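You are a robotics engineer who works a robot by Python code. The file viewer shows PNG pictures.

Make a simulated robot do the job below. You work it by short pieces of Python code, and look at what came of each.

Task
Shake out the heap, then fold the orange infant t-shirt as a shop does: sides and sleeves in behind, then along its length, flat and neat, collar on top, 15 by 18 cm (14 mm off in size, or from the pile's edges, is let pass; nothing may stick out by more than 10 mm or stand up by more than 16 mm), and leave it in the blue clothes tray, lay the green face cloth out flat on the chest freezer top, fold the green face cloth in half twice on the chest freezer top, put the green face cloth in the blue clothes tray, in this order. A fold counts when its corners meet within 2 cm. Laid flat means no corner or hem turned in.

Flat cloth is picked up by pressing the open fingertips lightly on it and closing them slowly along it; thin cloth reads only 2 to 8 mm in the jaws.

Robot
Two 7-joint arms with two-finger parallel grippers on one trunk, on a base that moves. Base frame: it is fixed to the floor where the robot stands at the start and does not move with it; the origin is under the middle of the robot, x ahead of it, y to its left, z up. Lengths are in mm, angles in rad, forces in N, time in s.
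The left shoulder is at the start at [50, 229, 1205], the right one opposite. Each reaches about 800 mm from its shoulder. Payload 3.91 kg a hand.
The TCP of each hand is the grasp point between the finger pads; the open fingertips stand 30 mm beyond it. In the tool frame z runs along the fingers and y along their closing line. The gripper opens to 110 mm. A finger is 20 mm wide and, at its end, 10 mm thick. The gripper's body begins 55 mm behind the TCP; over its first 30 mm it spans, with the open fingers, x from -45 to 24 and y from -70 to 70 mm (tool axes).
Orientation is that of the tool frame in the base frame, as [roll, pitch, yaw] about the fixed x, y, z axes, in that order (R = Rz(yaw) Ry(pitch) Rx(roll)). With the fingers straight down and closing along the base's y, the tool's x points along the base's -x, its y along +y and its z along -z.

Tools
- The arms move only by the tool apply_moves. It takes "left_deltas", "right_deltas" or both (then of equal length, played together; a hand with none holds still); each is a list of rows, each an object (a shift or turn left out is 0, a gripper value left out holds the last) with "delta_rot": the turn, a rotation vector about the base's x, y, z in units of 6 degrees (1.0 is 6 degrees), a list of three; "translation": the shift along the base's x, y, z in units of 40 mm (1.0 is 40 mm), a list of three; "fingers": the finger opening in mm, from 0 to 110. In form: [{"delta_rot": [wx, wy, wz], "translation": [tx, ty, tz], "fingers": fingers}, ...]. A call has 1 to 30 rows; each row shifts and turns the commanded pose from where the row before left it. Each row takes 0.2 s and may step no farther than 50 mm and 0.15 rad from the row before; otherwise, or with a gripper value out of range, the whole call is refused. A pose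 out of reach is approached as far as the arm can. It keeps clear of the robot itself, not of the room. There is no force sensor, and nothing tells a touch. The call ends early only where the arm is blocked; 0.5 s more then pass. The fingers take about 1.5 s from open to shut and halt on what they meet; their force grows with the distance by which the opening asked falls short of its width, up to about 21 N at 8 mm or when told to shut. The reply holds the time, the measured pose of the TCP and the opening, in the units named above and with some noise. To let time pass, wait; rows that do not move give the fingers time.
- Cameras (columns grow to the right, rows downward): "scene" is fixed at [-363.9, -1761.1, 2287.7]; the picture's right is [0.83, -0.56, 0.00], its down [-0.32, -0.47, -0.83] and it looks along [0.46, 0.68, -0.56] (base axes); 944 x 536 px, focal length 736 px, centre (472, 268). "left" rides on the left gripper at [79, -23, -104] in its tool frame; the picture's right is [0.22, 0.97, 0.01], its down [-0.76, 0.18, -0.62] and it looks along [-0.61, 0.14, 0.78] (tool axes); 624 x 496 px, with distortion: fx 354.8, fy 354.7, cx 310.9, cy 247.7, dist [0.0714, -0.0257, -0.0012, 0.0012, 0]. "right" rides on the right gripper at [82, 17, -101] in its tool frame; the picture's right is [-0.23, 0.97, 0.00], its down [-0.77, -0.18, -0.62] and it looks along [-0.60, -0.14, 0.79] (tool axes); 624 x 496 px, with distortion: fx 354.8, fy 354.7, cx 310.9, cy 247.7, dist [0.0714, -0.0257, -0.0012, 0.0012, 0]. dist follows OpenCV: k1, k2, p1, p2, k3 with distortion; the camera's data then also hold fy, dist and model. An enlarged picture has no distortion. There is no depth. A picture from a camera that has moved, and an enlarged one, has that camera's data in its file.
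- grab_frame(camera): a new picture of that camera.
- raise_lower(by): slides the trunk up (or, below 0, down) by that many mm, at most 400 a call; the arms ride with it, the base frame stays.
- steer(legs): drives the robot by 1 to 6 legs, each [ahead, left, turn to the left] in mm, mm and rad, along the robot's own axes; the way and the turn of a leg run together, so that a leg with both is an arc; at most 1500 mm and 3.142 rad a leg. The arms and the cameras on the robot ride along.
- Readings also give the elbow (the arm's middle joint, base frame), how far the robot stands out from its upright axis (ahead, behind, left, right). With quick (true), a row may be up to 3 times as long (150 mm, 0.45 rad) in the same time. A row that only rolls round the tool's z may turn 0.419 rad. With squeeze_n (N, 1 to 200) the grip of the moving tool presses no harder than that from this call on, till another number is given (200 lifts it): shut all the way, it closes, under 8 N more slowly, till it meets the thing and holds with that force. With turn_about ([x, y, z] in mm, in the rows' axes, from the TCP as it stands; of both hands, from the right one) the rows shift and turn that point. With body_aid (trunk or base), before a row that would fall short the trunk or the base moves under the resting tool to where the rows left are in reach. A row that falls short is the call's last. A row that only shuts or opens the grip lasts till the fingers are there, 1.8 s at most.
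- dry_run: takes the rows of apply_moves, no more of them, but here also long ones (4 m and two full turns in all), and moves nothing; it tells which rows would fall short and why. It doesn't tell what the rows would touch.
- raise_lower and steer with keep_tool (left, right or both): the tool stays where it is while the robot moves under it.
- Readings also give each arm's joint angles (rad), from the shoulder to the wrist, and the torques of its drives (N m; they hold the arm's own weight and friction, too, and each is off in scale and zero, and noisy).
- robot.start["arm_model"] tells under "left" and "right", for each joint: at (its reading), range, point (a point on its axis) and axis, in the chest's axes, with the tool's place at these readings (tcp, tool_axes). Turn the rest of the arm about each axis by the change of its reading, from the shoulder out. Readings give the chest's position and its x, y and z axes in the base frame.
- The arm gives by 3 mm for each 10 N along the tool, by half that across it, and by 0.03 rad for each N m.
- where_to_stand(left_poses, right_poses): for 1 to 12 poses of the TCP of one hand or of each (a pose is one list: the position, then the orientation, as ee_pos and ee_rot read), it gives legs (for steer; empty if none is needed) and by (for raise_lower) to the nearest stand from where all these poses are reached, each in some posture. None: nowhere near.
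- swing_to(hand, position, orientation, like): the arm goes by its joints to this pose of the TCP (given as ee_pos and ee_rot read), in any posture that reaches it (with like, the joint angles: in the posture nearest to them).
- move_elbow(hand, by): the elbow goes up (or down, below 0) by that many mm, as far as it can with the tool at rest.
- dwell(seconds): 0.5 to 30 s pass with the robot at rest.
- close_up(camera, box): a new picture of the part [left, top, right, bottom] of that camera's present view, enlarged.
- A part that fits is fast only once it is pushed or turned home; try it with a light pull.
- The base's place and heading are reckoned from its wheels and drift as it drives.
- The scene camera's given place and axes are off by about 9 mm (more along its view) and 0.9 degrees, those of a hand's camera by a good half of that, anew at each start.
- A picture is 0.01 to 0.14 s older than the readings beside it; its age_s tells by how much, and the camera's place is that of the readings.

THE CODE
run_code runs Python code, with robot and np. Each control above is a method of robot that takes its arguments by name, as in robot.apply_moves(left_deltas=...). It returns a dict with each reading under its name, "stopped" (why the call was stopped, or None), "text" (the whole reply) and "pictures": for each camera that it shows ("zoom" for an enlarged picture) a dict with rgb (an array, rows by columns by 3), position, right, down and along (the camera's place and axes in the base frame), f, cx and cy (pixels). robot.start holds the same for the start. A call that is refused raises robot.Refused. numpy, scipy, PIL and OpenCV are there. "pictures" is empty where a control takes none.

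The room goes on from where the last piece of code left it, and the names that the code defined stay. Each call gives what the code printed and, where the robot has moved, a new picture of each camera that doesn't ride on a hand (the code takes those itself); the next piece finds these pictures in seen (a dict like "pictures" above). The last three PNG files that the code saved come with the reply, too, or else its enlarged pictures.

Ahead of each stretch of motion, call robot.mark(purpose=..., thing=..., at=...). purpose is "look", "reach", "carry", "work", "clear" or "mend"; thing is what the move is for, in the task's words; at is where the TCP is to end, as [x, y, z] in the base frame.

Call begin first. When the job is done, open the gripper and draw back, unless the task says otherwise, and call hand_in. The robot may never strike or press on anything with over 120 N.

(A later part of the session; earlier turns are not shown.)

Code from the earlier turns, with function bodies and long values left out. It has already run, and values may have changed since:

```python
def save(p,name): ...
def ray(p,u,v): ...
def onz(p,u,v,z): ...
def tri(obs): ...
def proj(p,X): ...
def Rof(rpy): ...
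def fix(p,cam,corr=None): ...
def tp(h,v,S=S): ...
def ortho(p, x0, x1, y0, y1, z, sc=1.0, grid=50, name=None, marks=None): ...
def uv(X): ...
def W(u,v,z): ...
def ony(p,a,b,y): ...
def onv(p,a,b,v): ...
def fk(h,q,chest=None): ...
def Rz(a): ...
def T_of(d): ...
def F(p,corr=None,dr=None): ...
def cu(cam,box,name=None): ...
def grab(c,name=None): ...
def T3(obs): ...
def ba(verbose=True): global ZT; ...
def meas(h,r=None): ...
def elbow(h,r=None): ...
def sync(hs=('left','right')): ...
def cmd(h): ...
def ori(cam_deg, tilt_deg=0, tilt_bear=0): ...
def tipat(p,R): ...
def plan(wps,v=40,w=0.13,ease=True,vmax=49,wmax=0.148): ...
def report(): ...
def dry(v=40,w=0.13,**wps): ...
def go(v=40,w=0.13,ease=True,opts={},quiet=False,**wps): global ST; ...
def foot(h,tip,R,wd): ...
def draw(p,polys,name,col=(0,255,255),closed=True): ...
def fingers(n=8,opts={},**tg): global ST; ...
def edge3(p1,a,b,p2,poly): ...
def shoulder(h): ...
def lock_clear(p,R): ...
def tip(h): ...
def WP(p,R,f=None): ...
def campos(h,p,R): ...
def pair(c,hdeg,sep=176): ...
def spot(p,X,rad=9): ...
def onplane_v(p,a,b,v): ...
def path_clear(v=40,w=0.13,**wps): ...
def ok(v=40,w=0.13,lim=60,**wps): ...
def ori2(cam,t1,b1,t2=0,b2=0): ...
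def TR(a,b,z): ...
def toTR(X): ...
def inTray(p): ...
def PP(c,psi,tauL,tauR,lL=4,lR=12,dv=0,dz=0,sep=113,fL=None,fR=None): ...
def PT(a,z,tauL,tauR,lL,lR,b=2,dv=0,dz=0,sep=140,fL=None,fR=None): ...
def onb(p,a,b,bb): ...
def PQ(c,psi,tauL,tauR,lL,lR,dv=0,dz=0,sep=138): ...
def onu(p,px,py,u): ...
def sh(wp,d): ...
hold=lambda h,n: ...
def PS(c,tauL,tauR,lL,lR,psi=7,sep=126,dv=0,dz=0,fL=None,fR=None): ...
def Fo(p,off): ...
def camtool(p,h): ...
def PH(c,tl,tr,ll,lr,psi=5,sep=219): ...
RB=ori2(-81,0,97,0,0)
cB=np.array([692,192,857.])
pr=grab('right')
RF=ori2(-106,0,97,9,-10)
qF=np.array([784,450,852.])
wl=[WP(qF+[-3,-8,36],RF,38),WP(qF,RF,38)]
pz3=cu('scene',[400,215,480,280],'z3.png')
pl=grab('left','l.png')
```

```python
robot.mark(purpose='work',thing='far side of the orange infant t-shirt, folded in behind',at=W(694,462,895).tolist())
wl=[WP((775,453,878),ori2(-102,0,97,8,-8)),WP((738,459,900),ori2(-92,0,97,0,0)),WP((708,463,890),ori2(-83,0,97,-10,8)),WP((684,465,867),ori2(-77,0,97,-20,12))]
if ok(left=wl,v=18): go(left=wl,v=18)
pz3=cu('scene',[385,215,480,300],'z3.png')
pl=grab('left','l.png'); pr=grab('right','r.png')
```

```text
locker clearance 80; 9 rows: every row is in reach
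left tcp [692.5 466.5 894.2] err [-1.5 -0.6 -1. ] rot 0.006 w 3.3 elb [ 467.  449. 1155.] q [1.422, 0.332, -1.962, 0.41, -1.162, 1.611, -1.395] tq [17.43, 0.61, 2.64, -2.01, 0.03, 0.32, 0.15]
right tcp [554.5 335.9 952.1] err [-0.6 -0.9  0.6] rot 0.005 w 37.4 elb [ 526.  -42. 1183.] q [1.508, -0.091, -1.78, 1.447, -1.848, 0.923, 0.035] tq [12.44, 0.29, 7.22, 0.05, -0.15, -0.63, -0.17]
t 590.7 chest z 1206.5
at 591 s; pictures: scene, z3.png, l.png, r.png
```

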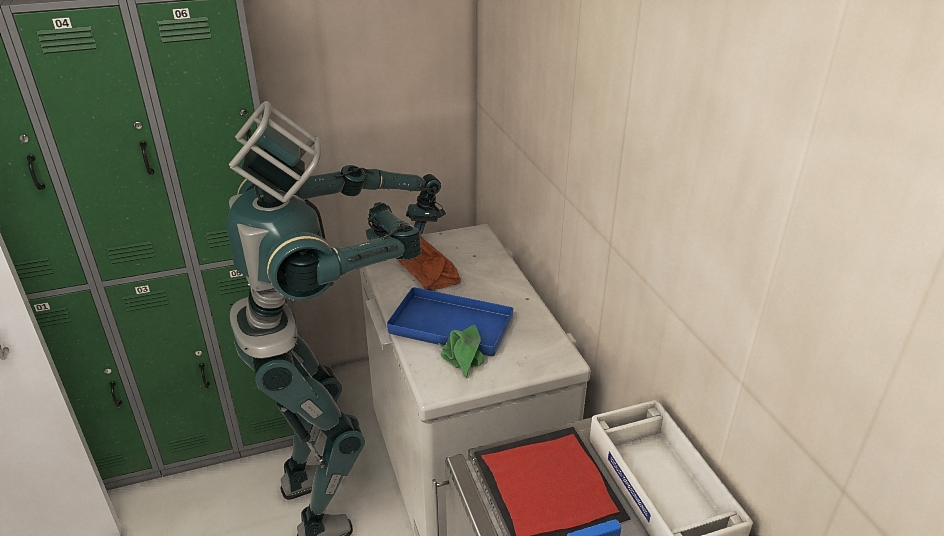

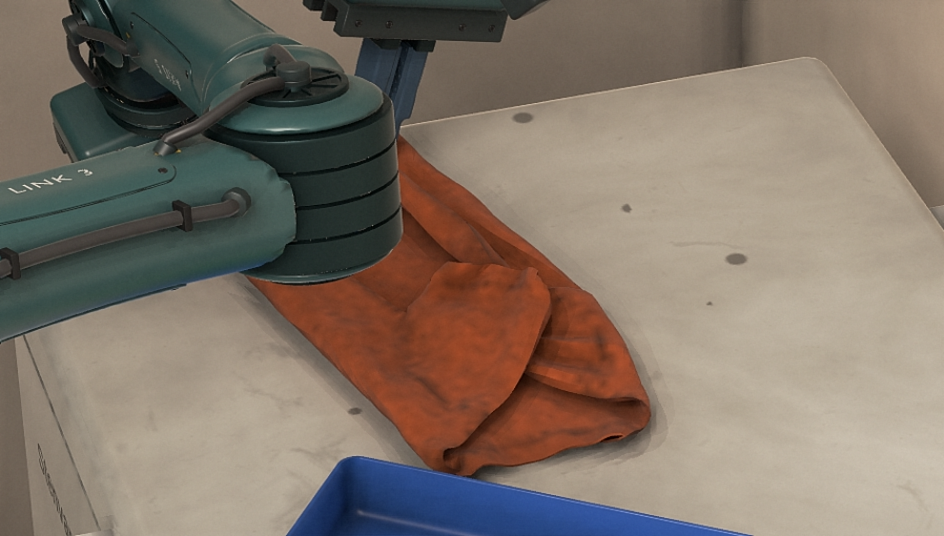

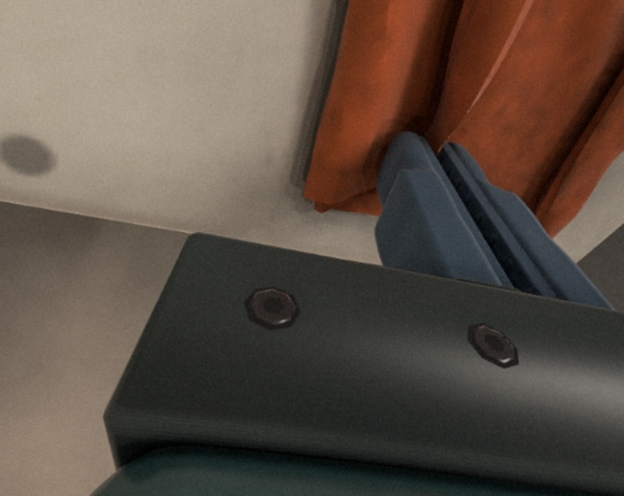

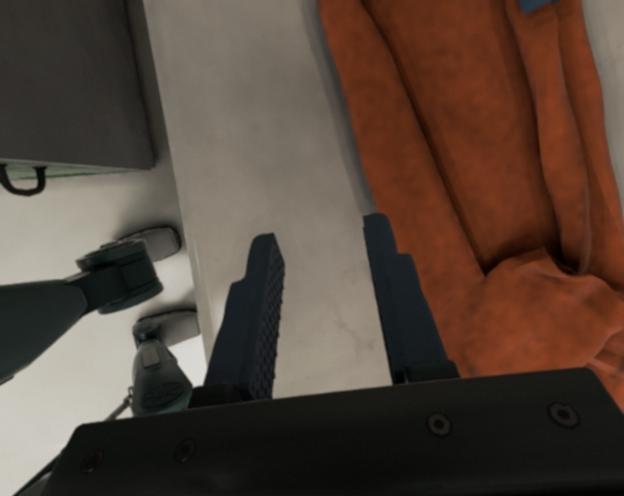

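```python
ortho(F(pl),540,800,360,540,856,2.8,grid=20,name='ol.png');
ortho(F(pr),540,800,260,500,856,2.8,grid=20,name='or.png');
ortho(F(pz3),540,800,130,530,856,2.2,grid=20,name='os.png');
```

```text
at 591 s; pictures: ol.png, or.png, os.png
```

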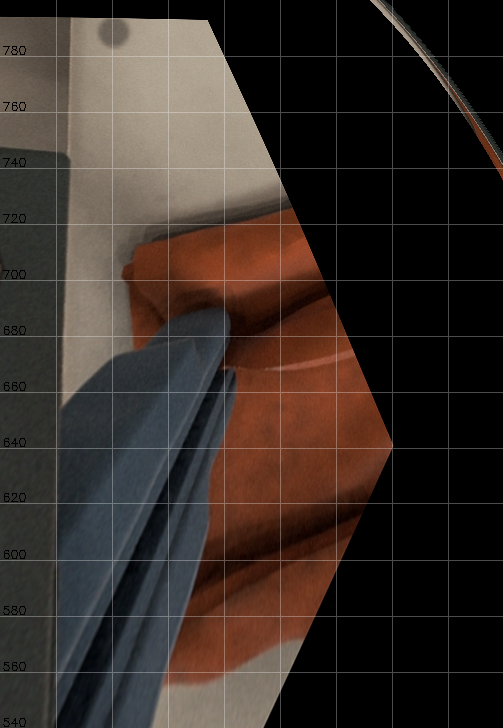

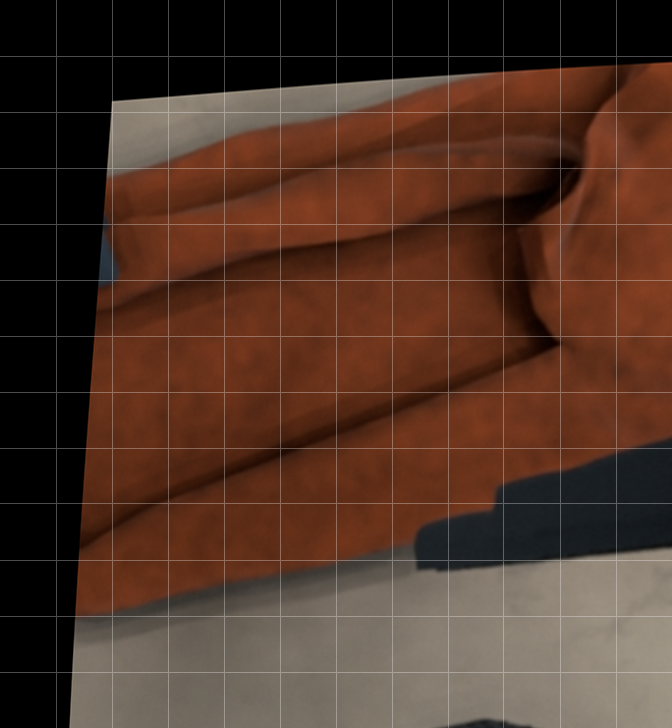

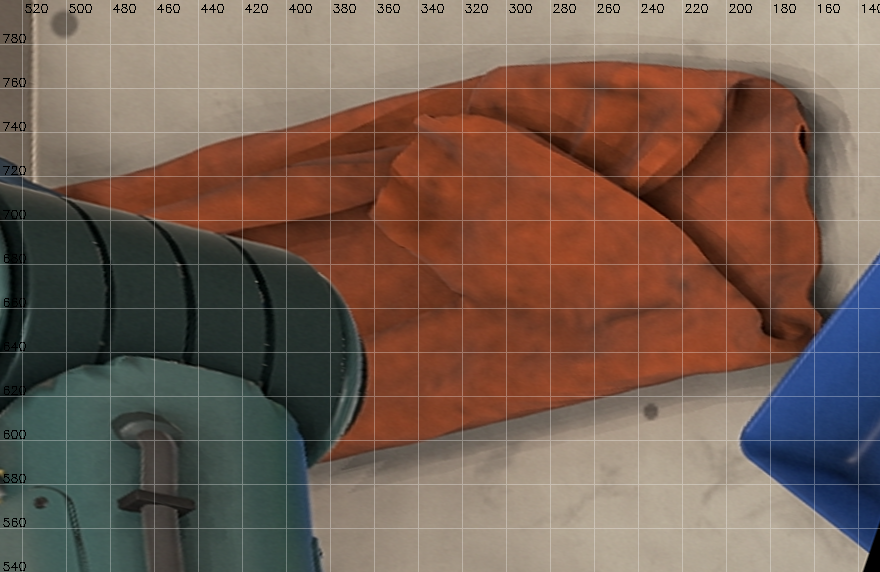

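```python
R6=ori2(-77,0,97,-20,12)
wl=[WP((676,463,866),R6,18),WP((640,458,867),R6,20)]
wl2=[WP((634,456,885),R6,28),WP((628,450,915),ori2(-76,0,97,-26,14),34)]
if ok(left=wl+wl2,v=[4,10,14,22]):
    go(left=wl,v=[4,10],quiet=True)
    robot.mark(purpose='reach',thing='near side of the orange infant t-shirt at the hem',at=W(640,452,942).tolist())
    go(left=wl2,v=[14,22])
pz3=cu('scene',[385,215,480,300],'z3.png')
pl=grab('left','l.png'); pr=grab('right','r.png')
```

```text
locker clearance 68; 10 rows: every row is in reach
left tcp [639.3 452.6 941.2] err [-1.5 -0.5 -0.8] rot 0.006 w 33.9 elb [ 434.  518. 1199.] q [1.569, 0.585, -1.953, 0.939, -1.136, 1.667, -1.127] tq [15.97, 0.51, 4.77, -1.71, 0.17, 0.44, 0.11]
right tcp [554.7 335.7 951.9] err [-0.4 -1.   0.4] rot 0.005 w 37.4 elb [ 526.  -42. 1183.] q [1.508, -0.091, -1.78, 1.447, -1.848, 0.923, 0.035] tq [12.76, -0.17, 7.25, 0.02, -0.16, -0.58, -0.12]
t 594.4 chest z 1206.4
at 594 s; pictures: scene, z3.png, l.png, r.png
```

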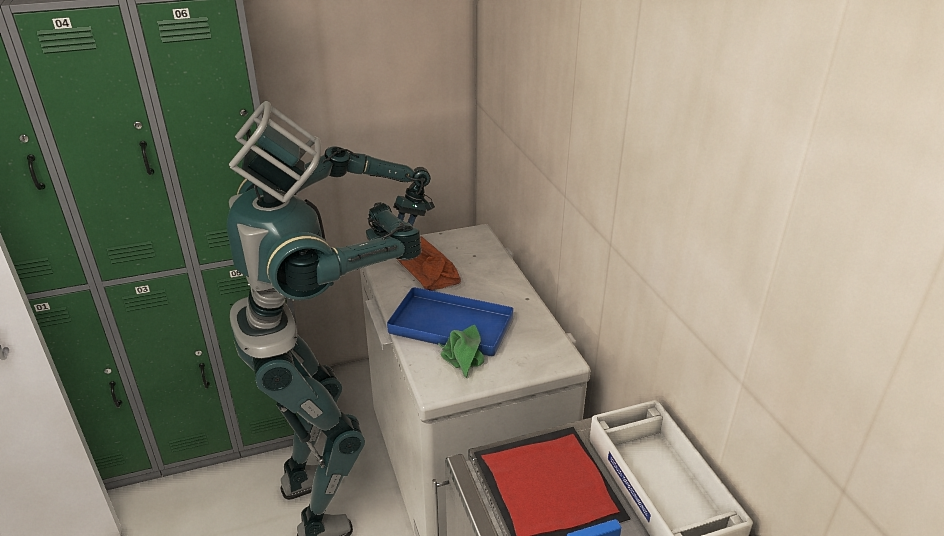

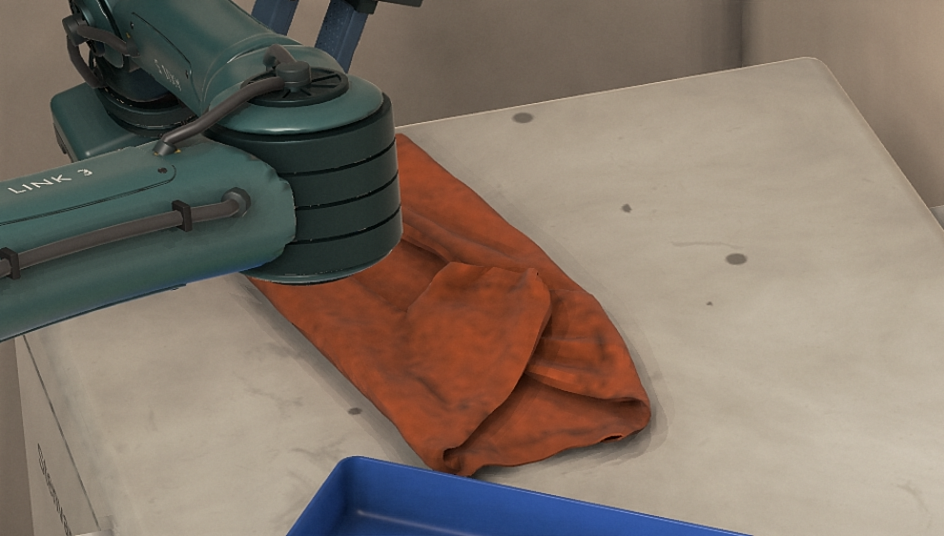

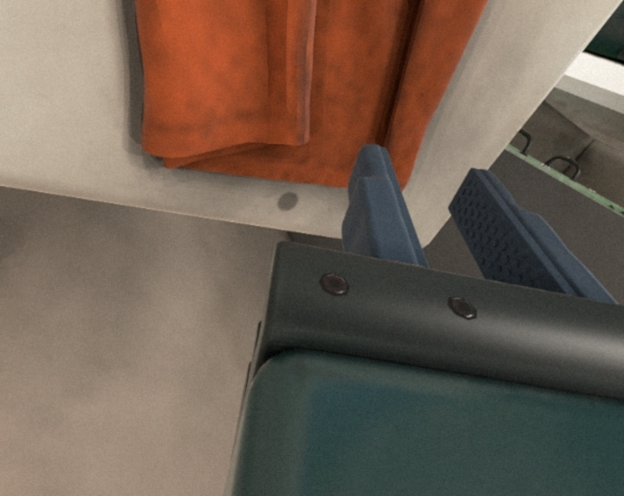

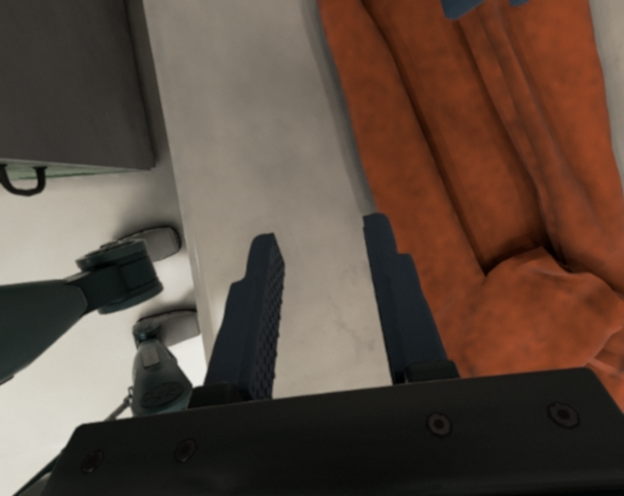

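```python
ortho(F(pl),520,780,360,540,857,3.0,grid=20,name='ol.png');
ortho(F(pr),540,800,260,500,857,2.8,grid=20,name='or.png');
pl2=cu('left',[280,0,520,220],'l2.png')
```

```text
at 594 s; pictures: ol.png, or.png, l2.png
```

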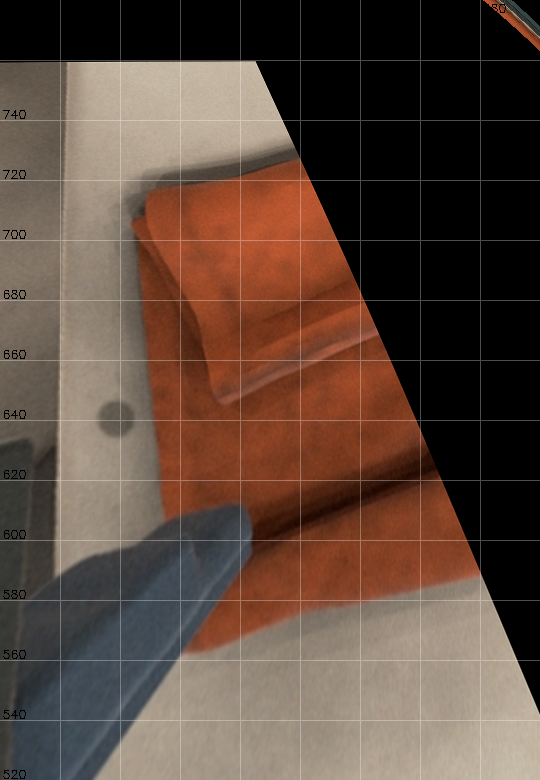

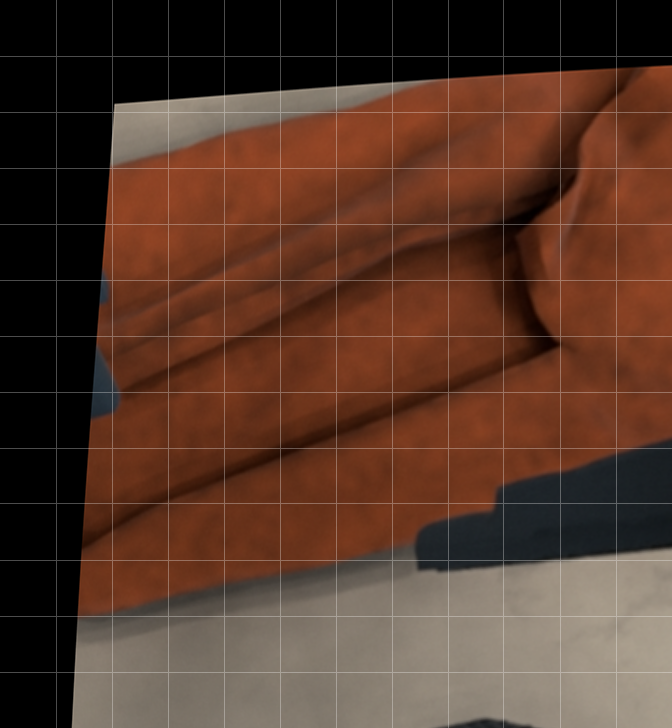

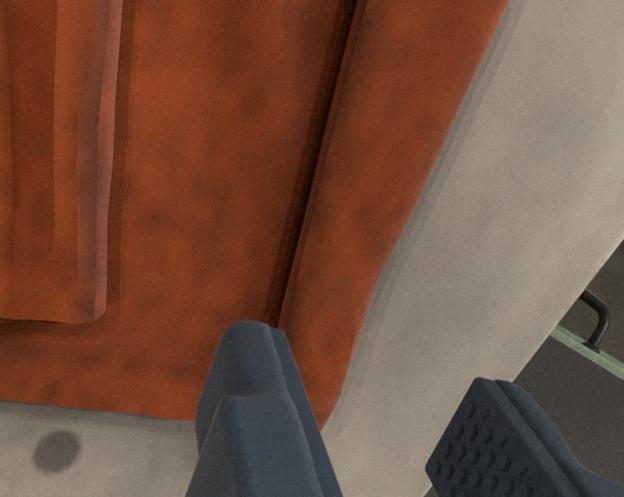

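```python
def scoop(xy,zlow,bear,tilt,wd,cam):
    # fingers point toward 'bear'; lower finger's bottom corner kept at zlow
    R=ori(cam,tilt,bear); return WP((xy[0],xy[1],zlow+(wd/2+10)*np.sin(np.radians(tilt))),R,wd)
b=200;t=36;cam=-70
n=np.array([np.cos(np.radians(b)),np.sin(np.radians(b))])
E=np.array([600,458.])
wl=[scoop(E-n*14,872,b,t,26,cam),scoop(E-n*6,855.5,b,t,26,cam),scoop(E+n*7,855.5,b,t,22,cam),scoop(E+n*12,855.5,b,t,0,cam)]
print(ok(left=wl,v=[20,10,6,1.2]))
for w_ in wl[1:]:
    print(w_[0]+30*w_[1][:,2])
draw(pl2,foot('left',wl[1][0]+30*wl[1][1][:,2],wl[1][1],26)+foot('left',wl[3][0]+30*wl[1][1][:,2],wl[1][1],0),'d1.png')
# edge height from the two hand cameras
for z in (858,862,866,870):
    a=[onz(F(pl2),*p,z) for p in [(283,325),(320,190),(362,10)]]
    c=[onz(F(pr),*p,z) for p in [(372,18),(398,65),(430,150)]]
    print(z,np.round(a)[:,:2].tolist(),np.round(c)[:,:2].tolist())
```

```text
locker clearance 72; 14 rows: every row is in reach
True
[605.63815572 460.05212086 869.0190608 ]
[593.42215165 455.605859   867.8434903 ]
[588.72368855 453.89575828 861.37785252]
858 [[597.0, 455.0], [609.0, 425.0], [622.0, 395.0]] [[610.0, 461.0], [624.0, 436.0], [642.0, 386.0]]
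862 [[601.0, 454.0], [612.0, 425.0], [625.0, 396.0]] [[609.0, 460.0], [622.0, 435.0], [640.0, 386.0]]
866 [[605.0, 453.0], [616.0, 425.0], [629.0, 396.0]] [[607.0, 458.0], [621.0, 434.0], [638.0, 386.0]]
870 [[609.0, 452.0], [620.0, 425.0], [632.0, 397.0]] [[606.0, 457.0], [619.0, 433.0], [636.0, 386.0]]
at 594 s; pictures: scene, d1.png
```

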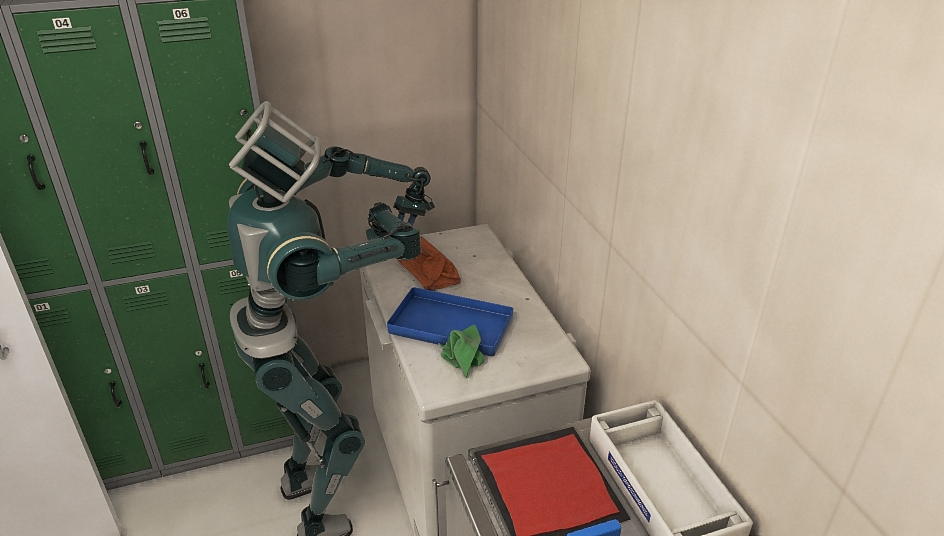

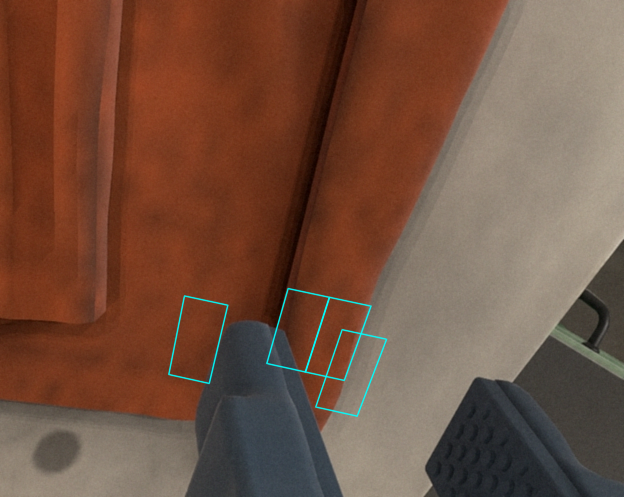

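```python
E=np.array([603,457.])
wl=[scoop(E-n*14,872,b,t,26,cam),scoop(E-n*6,855.5,b,t,26,cam),scoop(E+n*7,855.5,b,t,22,cam),scoop(E+n*12,855.5,b,t,0,cam)]
robot.mark(purpose='reach',thing='near side of the orange infant t-shirt at the hem',at=W(*wl[-1][0]).tolist())
go(left=wl,v=[20,10,6,1.4],quiet=True)
fingers(2,left=0)
pl=grab('left','l.png'); pr=grab('right','r.png')
```

```text
left tcp [607.3 458.6 884.6] err [-1.  -0.3 -1. ] rot 0.006 w 0.0 elb [ 435.  511. 1156.] q [1.414, 0.557, -1.943, 0.798, -1.068, 1.717, -1.14] tq [15.36, 0.93, 3.95, -1.43, 0.14, 0.53, 0.07]
right tcp [554.7 335.7 951.9] err [-0.4 -1.   0.4] rot 0.005 w 37.4 elb [ 526.  -42. 1183.] q [1.508, -0.091, -1.78, 1.447, -1.848, 0.923, 0.035] tq [12.78, -0.22, 7.21, 0.07, -0.16, -0.58, -0.12]
t 602.4 chest z 1206.4
at 602 s; pictures: scene, l.png, r.png
```

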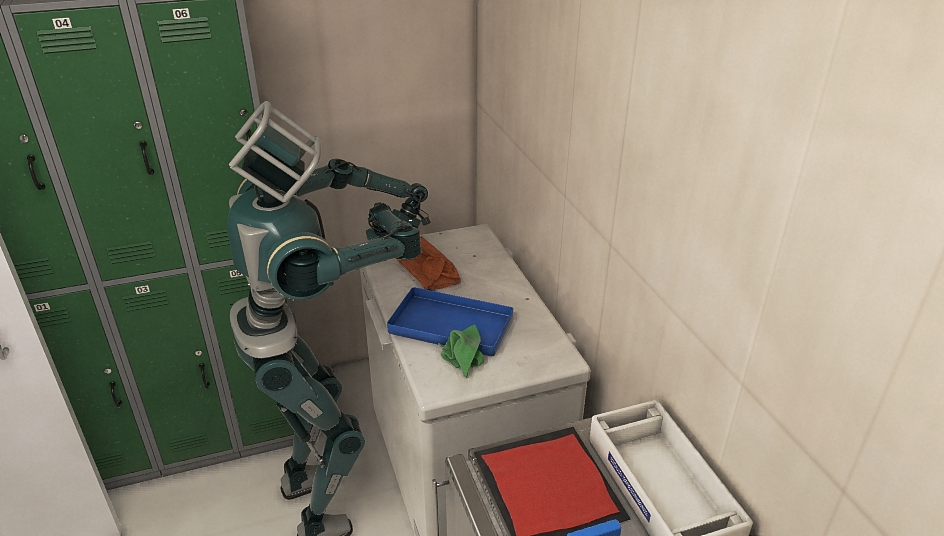

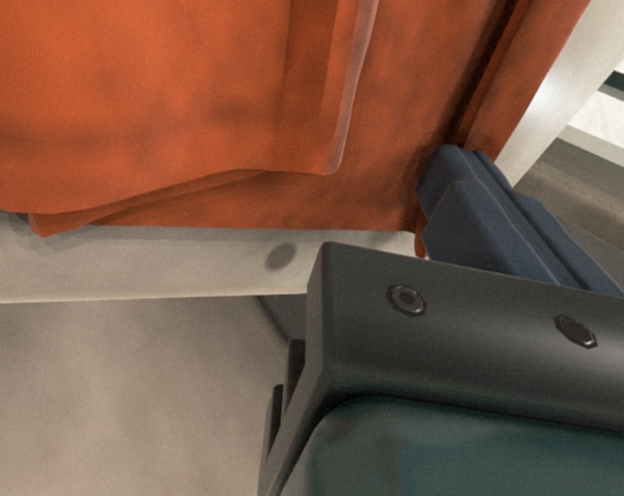

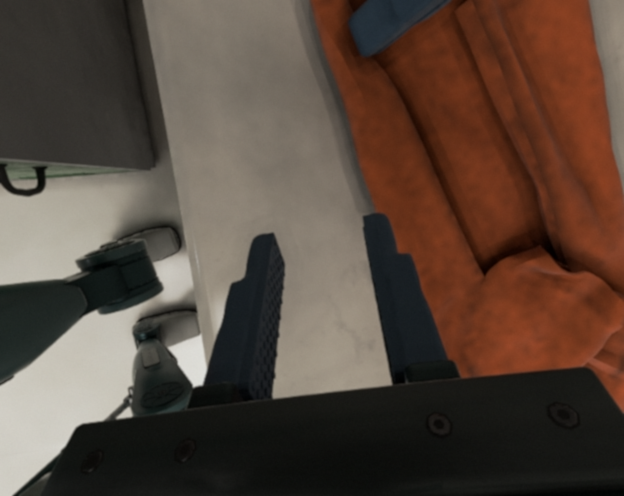

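```python
pr2=cu('right',[290,0,450,130],'r2.png')
pl2=cu('left',[380,60,600,280],'l2.png')
```

```text
at 602 s; pictures: r2.png, l2.png
```

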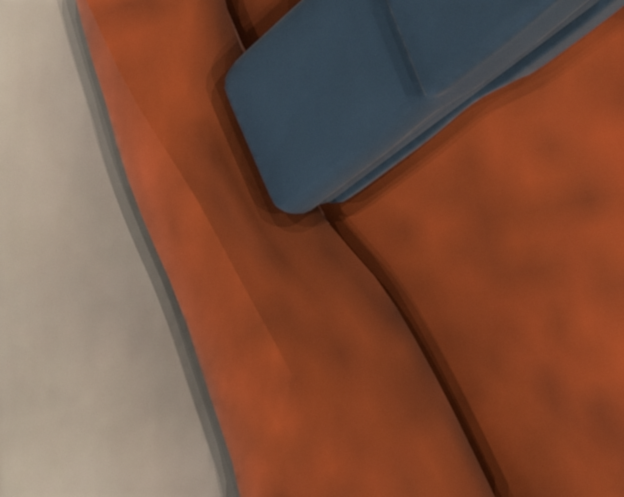

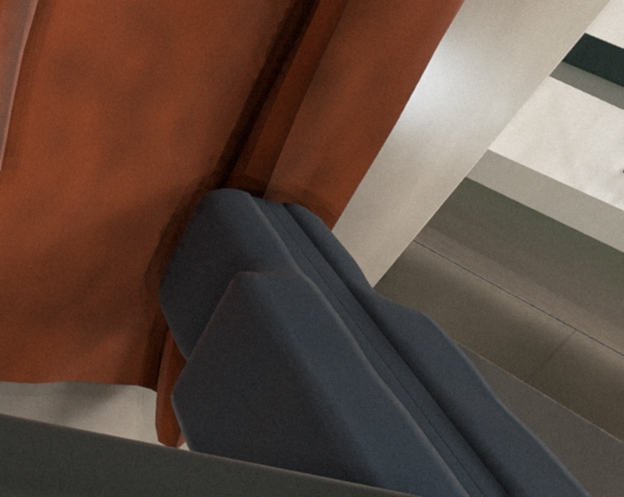

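```python
for t_ in (14,18,22):
    R_=ori(-70,t_,200)
    print(t_,ok(left=[WP((596,456,880),R_,26),WP((590,454,860),R_,26)],v=14))
print(onz(F(pr2),322,208,860),onz(F(pr2),232,10,862),onz(F(pr2),410,320,864),onz(F(pr2),160,240,856))
```

```text
locker clearance 44; 6 rows: every row is in reach
14 False
locker clearance 49; 5 rows: every row is in reach
18 False
locker clearance 53; 5 rows: every row is in reach
22 False
[608.66056076 441.68080029 860.        ] [596.98900458 467.87917889 862.        ] [619.50298176 424.30389491 864.        ] [584.94436211 440.20618225 856.        ]
at 602 s; pictures: scene
```

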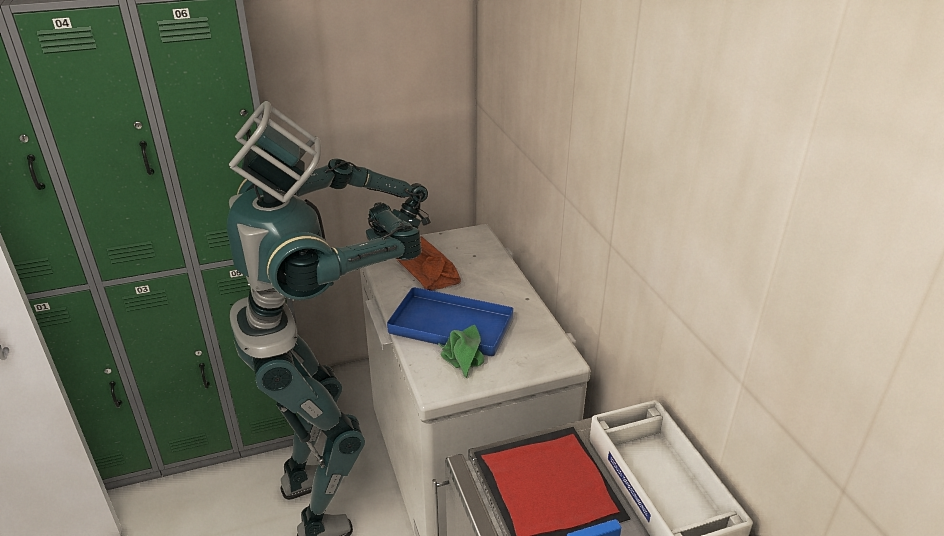

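```python
RN=ori2(108,34,105,-6,15)
wl=[WP((615,462,885),ori(-70,34,200),0),WP((680,472,930),ori(-50,16,200),20),WP((745,478,950),ori2(-15,0,0,6,10),40)]
wr=[(None,None,None),WP((570,380,918),ori2(102,30,100,4,8),30),WP((604,432,897),RN,26)]
if ok(left=wl,right=wr,v=[20,30,30],w=0.14):
    robot.mark(purpose='reach',thing='near side of the orange infant t-shirt at the hem',at=W(604,440,890).tolist())
    go(left=wl,right=wr,v=[20,30,30],w=0.14)
pl=grab('left','l.png'); pr=grab('right','r.png')
```

```text
locker clearance 70; 12 rows: right hand would fall short: row 11, 12 (row 11: joint 2 at its end (1 is at the shoulder); short by 14.0 mm and 0.035 rad; no clear posture reaches the last pose from here; it does with the base 100.0 mm ahead and 0.0 to the left; it does with the tool turned by [0.384, -0.279, -0.227] rad about the base axes; with body_aid the robot looks for a place from which the rows are in reach)
at 602 s; pictures: scene, l.png, r.png
```

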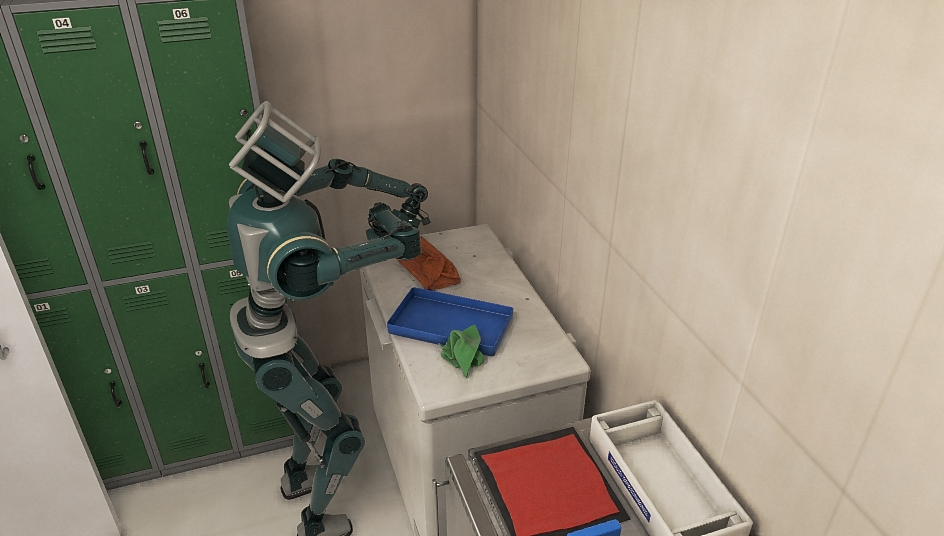

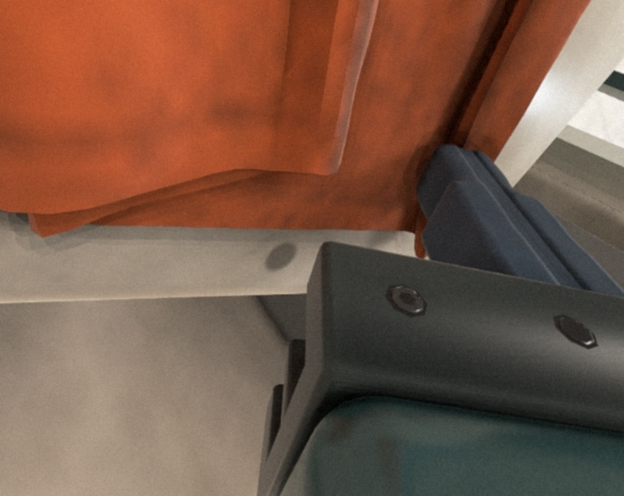

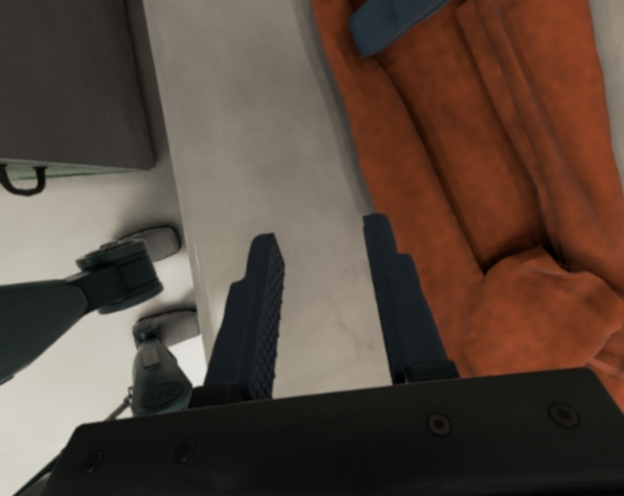

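```python
import io,contextlib
def qok(**k):
    s=io.StringIO()
    with contextlib.redirect_stdout(s): r=ok(**k)
    return r,s.getvalue()[:230].replace('\n',' ')
wl=[WP((615,462,885),ori(-70,34,200),0),WP((680,472,930),ori(-50,16,200),20),WP((745,478,950),ori2(-15,0,0,6,10),40),(None,None,None),(None,None,None)]
for cam,t_,bb,l_,vv in [(105,42,105,0,455),(100,45,100,0,455),(100,50,100,0,455),(100,45,100,0,440),(100,40,100,0,440),(100,45,100,6,455),(100,55,100,0,455)]:
    R_=ori2(cam,t_,bb,l_,bb-90)
    wr=[(None,None,None),WP((570,380,918),ori2(100,34,98,6,8),30),WP((600,vv-20,897),R_,26),WP((598,vv,863),R_,26)]
    a=qok(left=wl[:4],right=wr,v=30,w=0.14)
    c=qok(left=wl,right=wr+[WP((660,vv-6,872),ori2(85,t_+6,82,4,-8))],v=30,w=0.14)
    print(cam,t_,l_,vv,a,'\n     ',c)
```

```text
105 42 0 455 (False, 'locker clearance 70; 12 rows: right hand would fall short: row 11, 12 (row 11: joint 2 at its end (1 is at the shoulder); short by 17.0 mm and 0.0 rad; no clear posture reaches the last pose from here; it does with the base 100.0 ') 
      (False, 'locker clearance 70; 15 rows: right hand would fall short: row 11 (row 11: joint 2 at its end (1 is at the shoulder); short by 22.0 mm and 0.0 rad; another posture of the arm reaches the last pose; with body_aid the robot looks fo')
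100 45 0 455 (False, 'locker clearance 70; 12 rows: right hand would fall short: row 12 (row 12: joint 2 at its end (1 is at the shoulder); short by 14.0 mm and 0.0 rad; the last pose is in reach with the trunk moved by -50.0 mm; with body_aid the robo') 
      (False, 'locker clearance 70; 15 rows: right hand would fall short: row 12 (row 12: joint 2 at its end (1 is at the shoulder); short by 17.0 mm and 0.0 rad; another posture of the arm reaches the last pose; with body_aid the robot looks fo')
100 50 0 455 (False, "locker clearance 70; 12 rows: right hand would fall short: row 12 (row 12: the arm would meet the robot's body; short by 10.0 mm and 0.0 rad; the last pose is in reach with the trunk moved by -50.0 mm; with body_aid the robot look") 
      (False, "locker clearance 70; 15 rows: right hand would fall short: row 12 (row 12: the arm would meet the robot's body; short by 9.0 mm and 0.0 rad; another posture of the arm reaches the last pose; with body_aid the robot looks for a pla")
100 45 0 440 (True, 'locker clearance 70; 12 rows: every row is in reach ') 
      (True, 'locker clearance 70; 15 rows: every row is in reach ')
100 40 0 440 (False, 'locker clearance 70; 12 rows: right hand would fall short: row 12 (row 12: joint 2 at its end (1 is at the shoulder); short by 4.0 mm and 0.0 rad; the last pose is in reach with the trunk moved by -50.0 mm; with body_aid the robot') 
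      (False, 'locker clearance 70; 15 rows: right hand would fall short: row 12 (row 12: joint 2 at its end (1 is at the shoulder); short by 4.0 mm and 0.0 rad; another posture of the arm reaches the last pose; with body_aid the robot looks for')
100 45 6 455 (True, 'locker clearance 70; 12 rows: every row is in reach ') 
      (True, 'locker clearance 70; 14 rows: every row is in reach ')
100 55 0 455 (False, "locker clearance 70; 12 rows: right hand would fall short: row 12 (row 12: the arm would meet the robot's body; short by 8.0 mm and 0.0 rad; the last pose is in reach with the trunk moved by -150.0 mm; with body_aid the robot look") 
      (True, 'locker clearance 70; 15 rows: every row is in reach ')
at 602 s; pictures: scene
```

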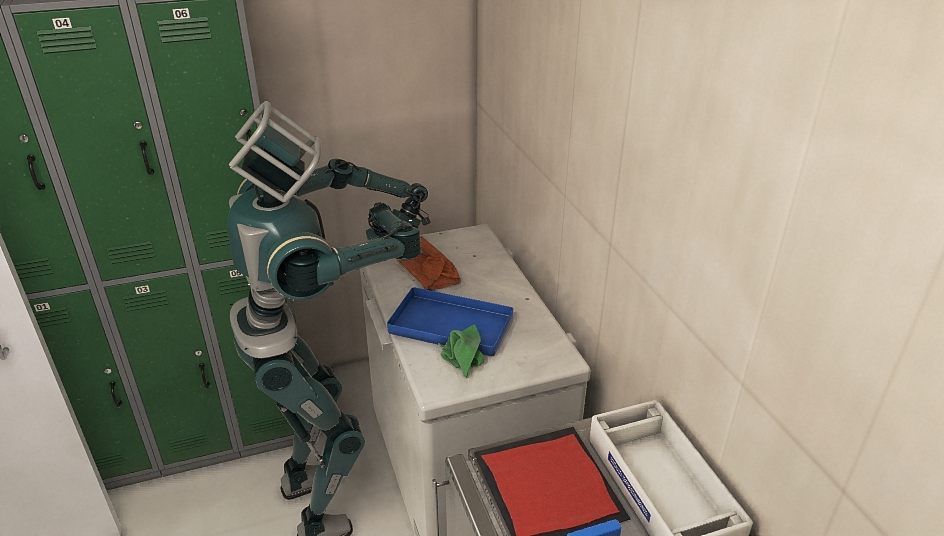

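```python
def scoop2(Plow,bear,tilt,wd,cam):
    R=ori(cam,tilt,bear); n_=np.array([np.cos(np.radians(bear)),np.sin(np.radians(bear)),0]); tt=np.radians(tilt)
    return WP(np.array(Plow,float)+wd/2*(np.cos(tt)*n_+np.sin(tt)*np.array([0,0,1.])),R,wd)
robot.mark(purpose='mend',thing='near side flap of the orange infant t-shirt',at=W(600,456,890).tolist())
P0=np.array([603,457,861.]); P1=np.array([586,451,858.5])
wl=[scoop2(P0,200,32,36,-70),scoop2(P0+[0,0,-2.5],200,32,36,-70),scoop2(P1,200,32,36,-70)]
if ok(left=wl,v=[4,4,6]): go(left=wl,v=[4,4,6])
pr2=cu('right',[290,0,450,130],'r2.png')
pl2=cu('left',[340,40,620,290],'l2.png')
```

```text
locker clearance 59; 8 rows: every row is in reach
at 602 s; pictures: scene, r2.png, l2.png
```

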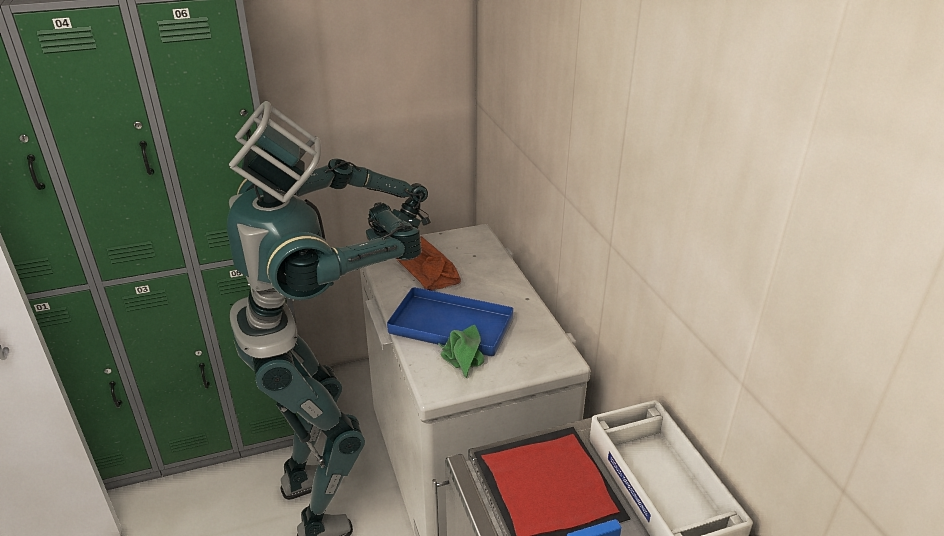

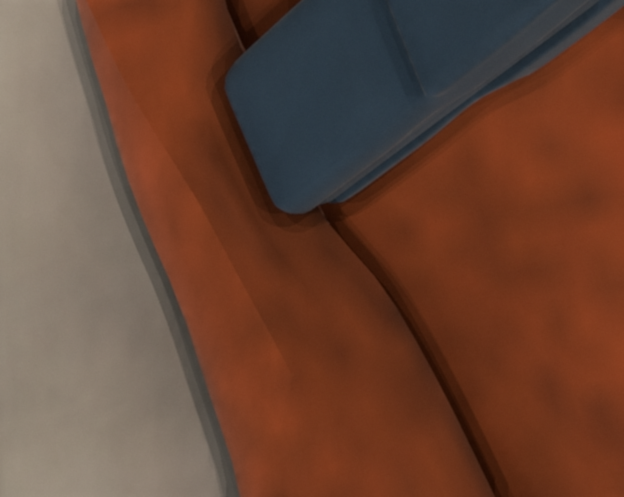

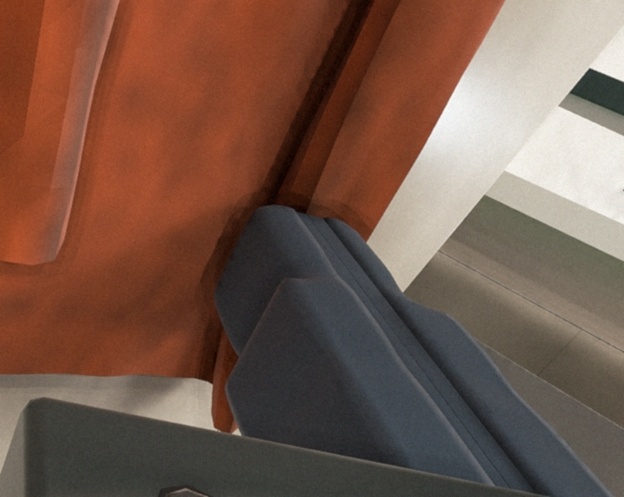

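```python
P0=np.array([601,456,861.]); P1=np.array([586,451,859.3])
wl=[scoop2(P0,200,38,36,-70),scoop2(P0+[0,0,-1.7],200,38,36,-70),scoop2(P1,200,38,36,-70)]
if ok(left=wl,v=[4,4,6]): go(left=wl,v=[4,4,6])
pr2=cu('right',[290,0,450,130],'r2.png')
pl2=cu('left',[340,40,620,290],'l2.png')
```

```text
locker clearance 67; 7 rows: every row is in reach
left tcp [588.4 451.9 892.8] err [-1.6 -0.5 -1.2] rot 0.007 w 35.6 elb [ 426.  526. 1168.] q [1.47, 0.616, -2.005, 0.946, -1.012, 1.7, -1.077] tq [15.0, 0.54, 4.5, -1.54, 0.19, 0.57, 0.06]
right tcp [554.7 335.8 952.3] err [-0.4 -0.9  0.8] rot 0.005 w 37.4 elb [ 526.  -43. 1182.] q [1.515, -0.089, -1.775, 1.45, -1.843, 0.929, 0.033] tq [12.29, -0.06, 7.04, -0.07, -0.21, -0.6, -0.12]
t 604.1 chest z 1203.2
at 604 s; pictures: scene, r2.png, l2.png
```

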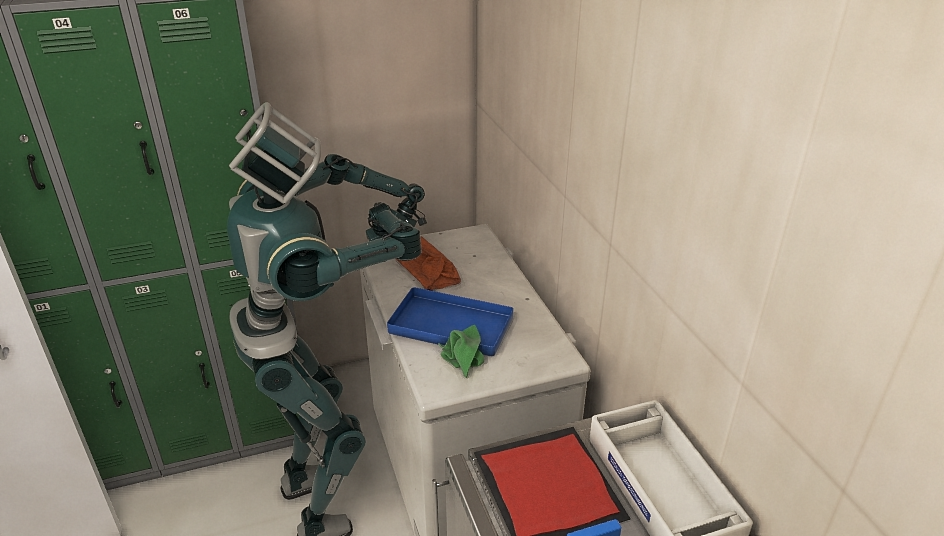

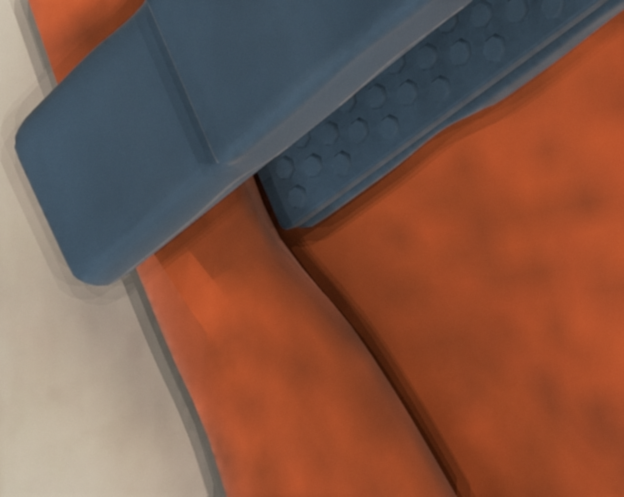

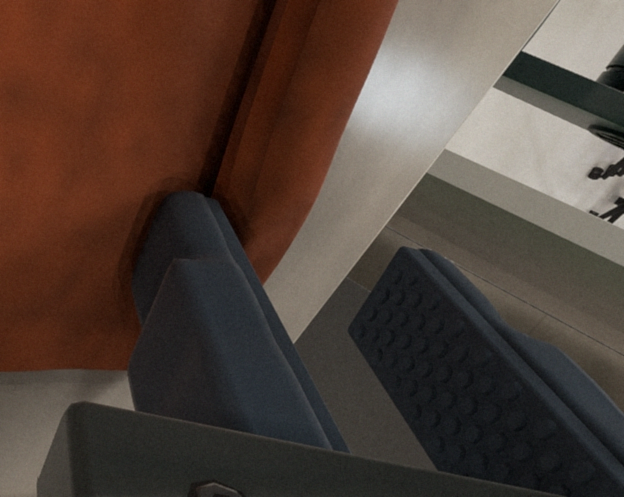

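```python
RN=ori2(102,44,100,4,10)
wl=[WP((600,458,895),ori(-70,38,200),36),WP((680,472,935),ori(-50,16,200),36),WP((748,478,950),ori2(-15,0,0,6,10),40)]
wr=[(None,None,None),WP((568,375,920),ori2(100,34,98,6,8),36),WP((596,415,900),RN,38)]
if ok(left=wl,right=wr,v=[20,30,30],w=0.14):
    robot.mark(purpose='mend',thing='near side flap of the orange infant t-shirt',at=W(596,425,886).tolist())
    go(left=wl,right=wr,v=[20,30,30],w=0.14)
pl=grab('left','l.png'); pr=grab('right','r.png')
ortho(F(pr),520,760,340,540,857,3.0,grid=20,name='or.png');
```

```text
locker clearance 69; 12 rows: every row is in reach
left tcp [743.6 477.  979. ] err [-1.3 -0.4 -0.8] rot 0.002 w 39.6 elb [ 434.  514. 1238.] q [1.737, 0.569, -2.091, 0.955, -1.237, 1.215, -0.047] tq [16.23, -1.47, 5.32, -2.88, -0.05, -0.01, 0.07]
right tcp [597.3 393.1 921.9] err [-0.5 -1.   0.4] rot 0.004 w 37.4 elb [ 502.  -16. 1102.] q [1.23, -0.182, -1.56, 0.97, -1.487, 0.75, -0.709] tq [13.82, -2.22, 6.05, 2.1, 0.19, -0.83, -0.08]
t 607.1 chest z 1202.8
at 607 s; pictures: scene, l.png, r.png, or.png
```

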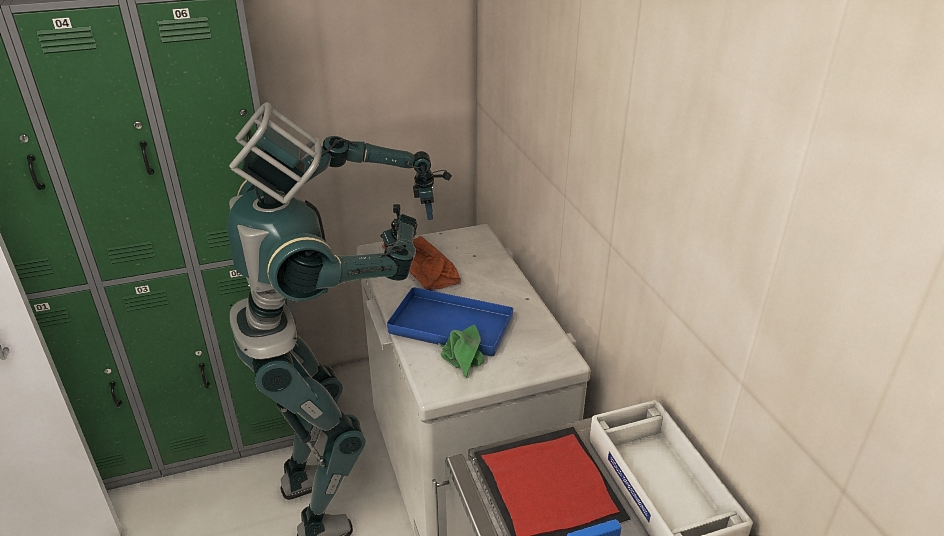

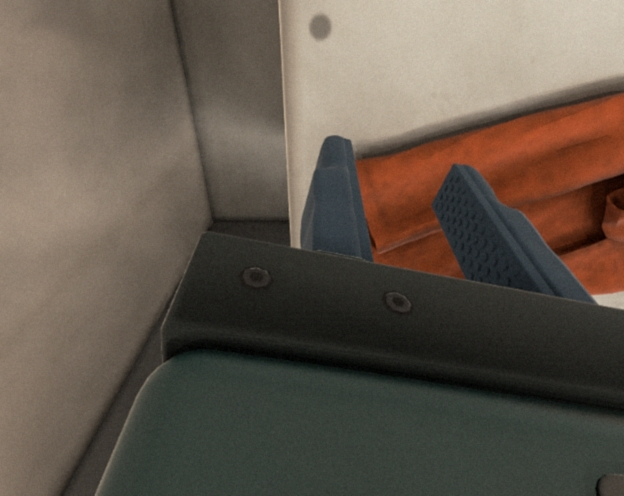

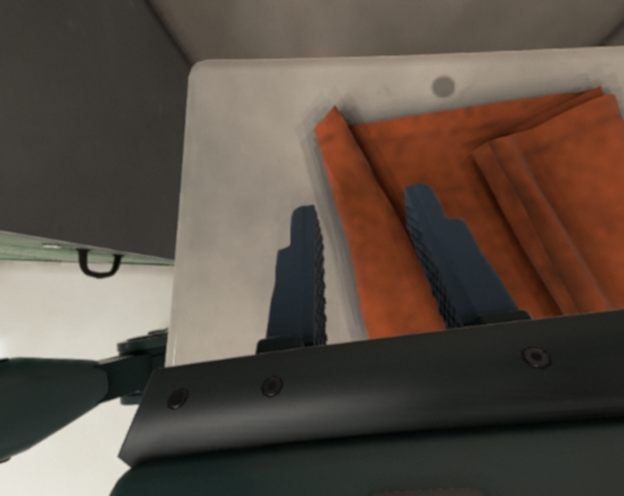

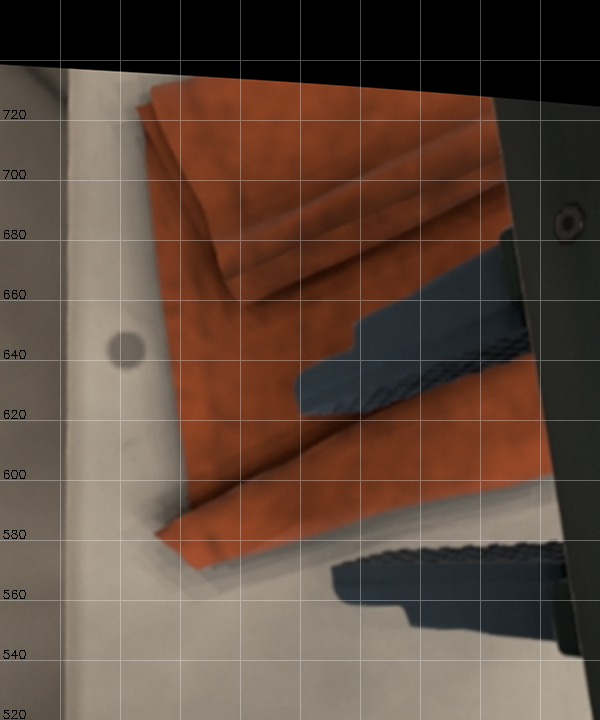

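```python
RN=ori2(105,45,102,3,15)
qN=np.array([599,446,866.])
yv=RN[:,1]; xv=RN[:,0]
low=[qN+s*15*yv-10*xv for s in (1,-1)]; print(low)
draw(pr,foot('right',qN,RN,30),'d1.png')
wr=[WP(qN+[0,-6,16],RN,30),WP(qN,RN,30)]
fin=[WP((612,446,893),ori2(100,46,97,4,10)),WP((640,443,900),ori2(90,48,88,4,0)),WP((670,438,875),ori2(82,50,82,4,-8))]
print(ok(right=wr+fin,v=14))
```

```text
[array([615.73254213, 442.61265709, 860.20794148]), array([586.60478792, 435.8883125 , 857.68660759])]
locker clearance 999; 12 rows: every row is in reach
True
at 607 s; pictures: scene, d1.png
```

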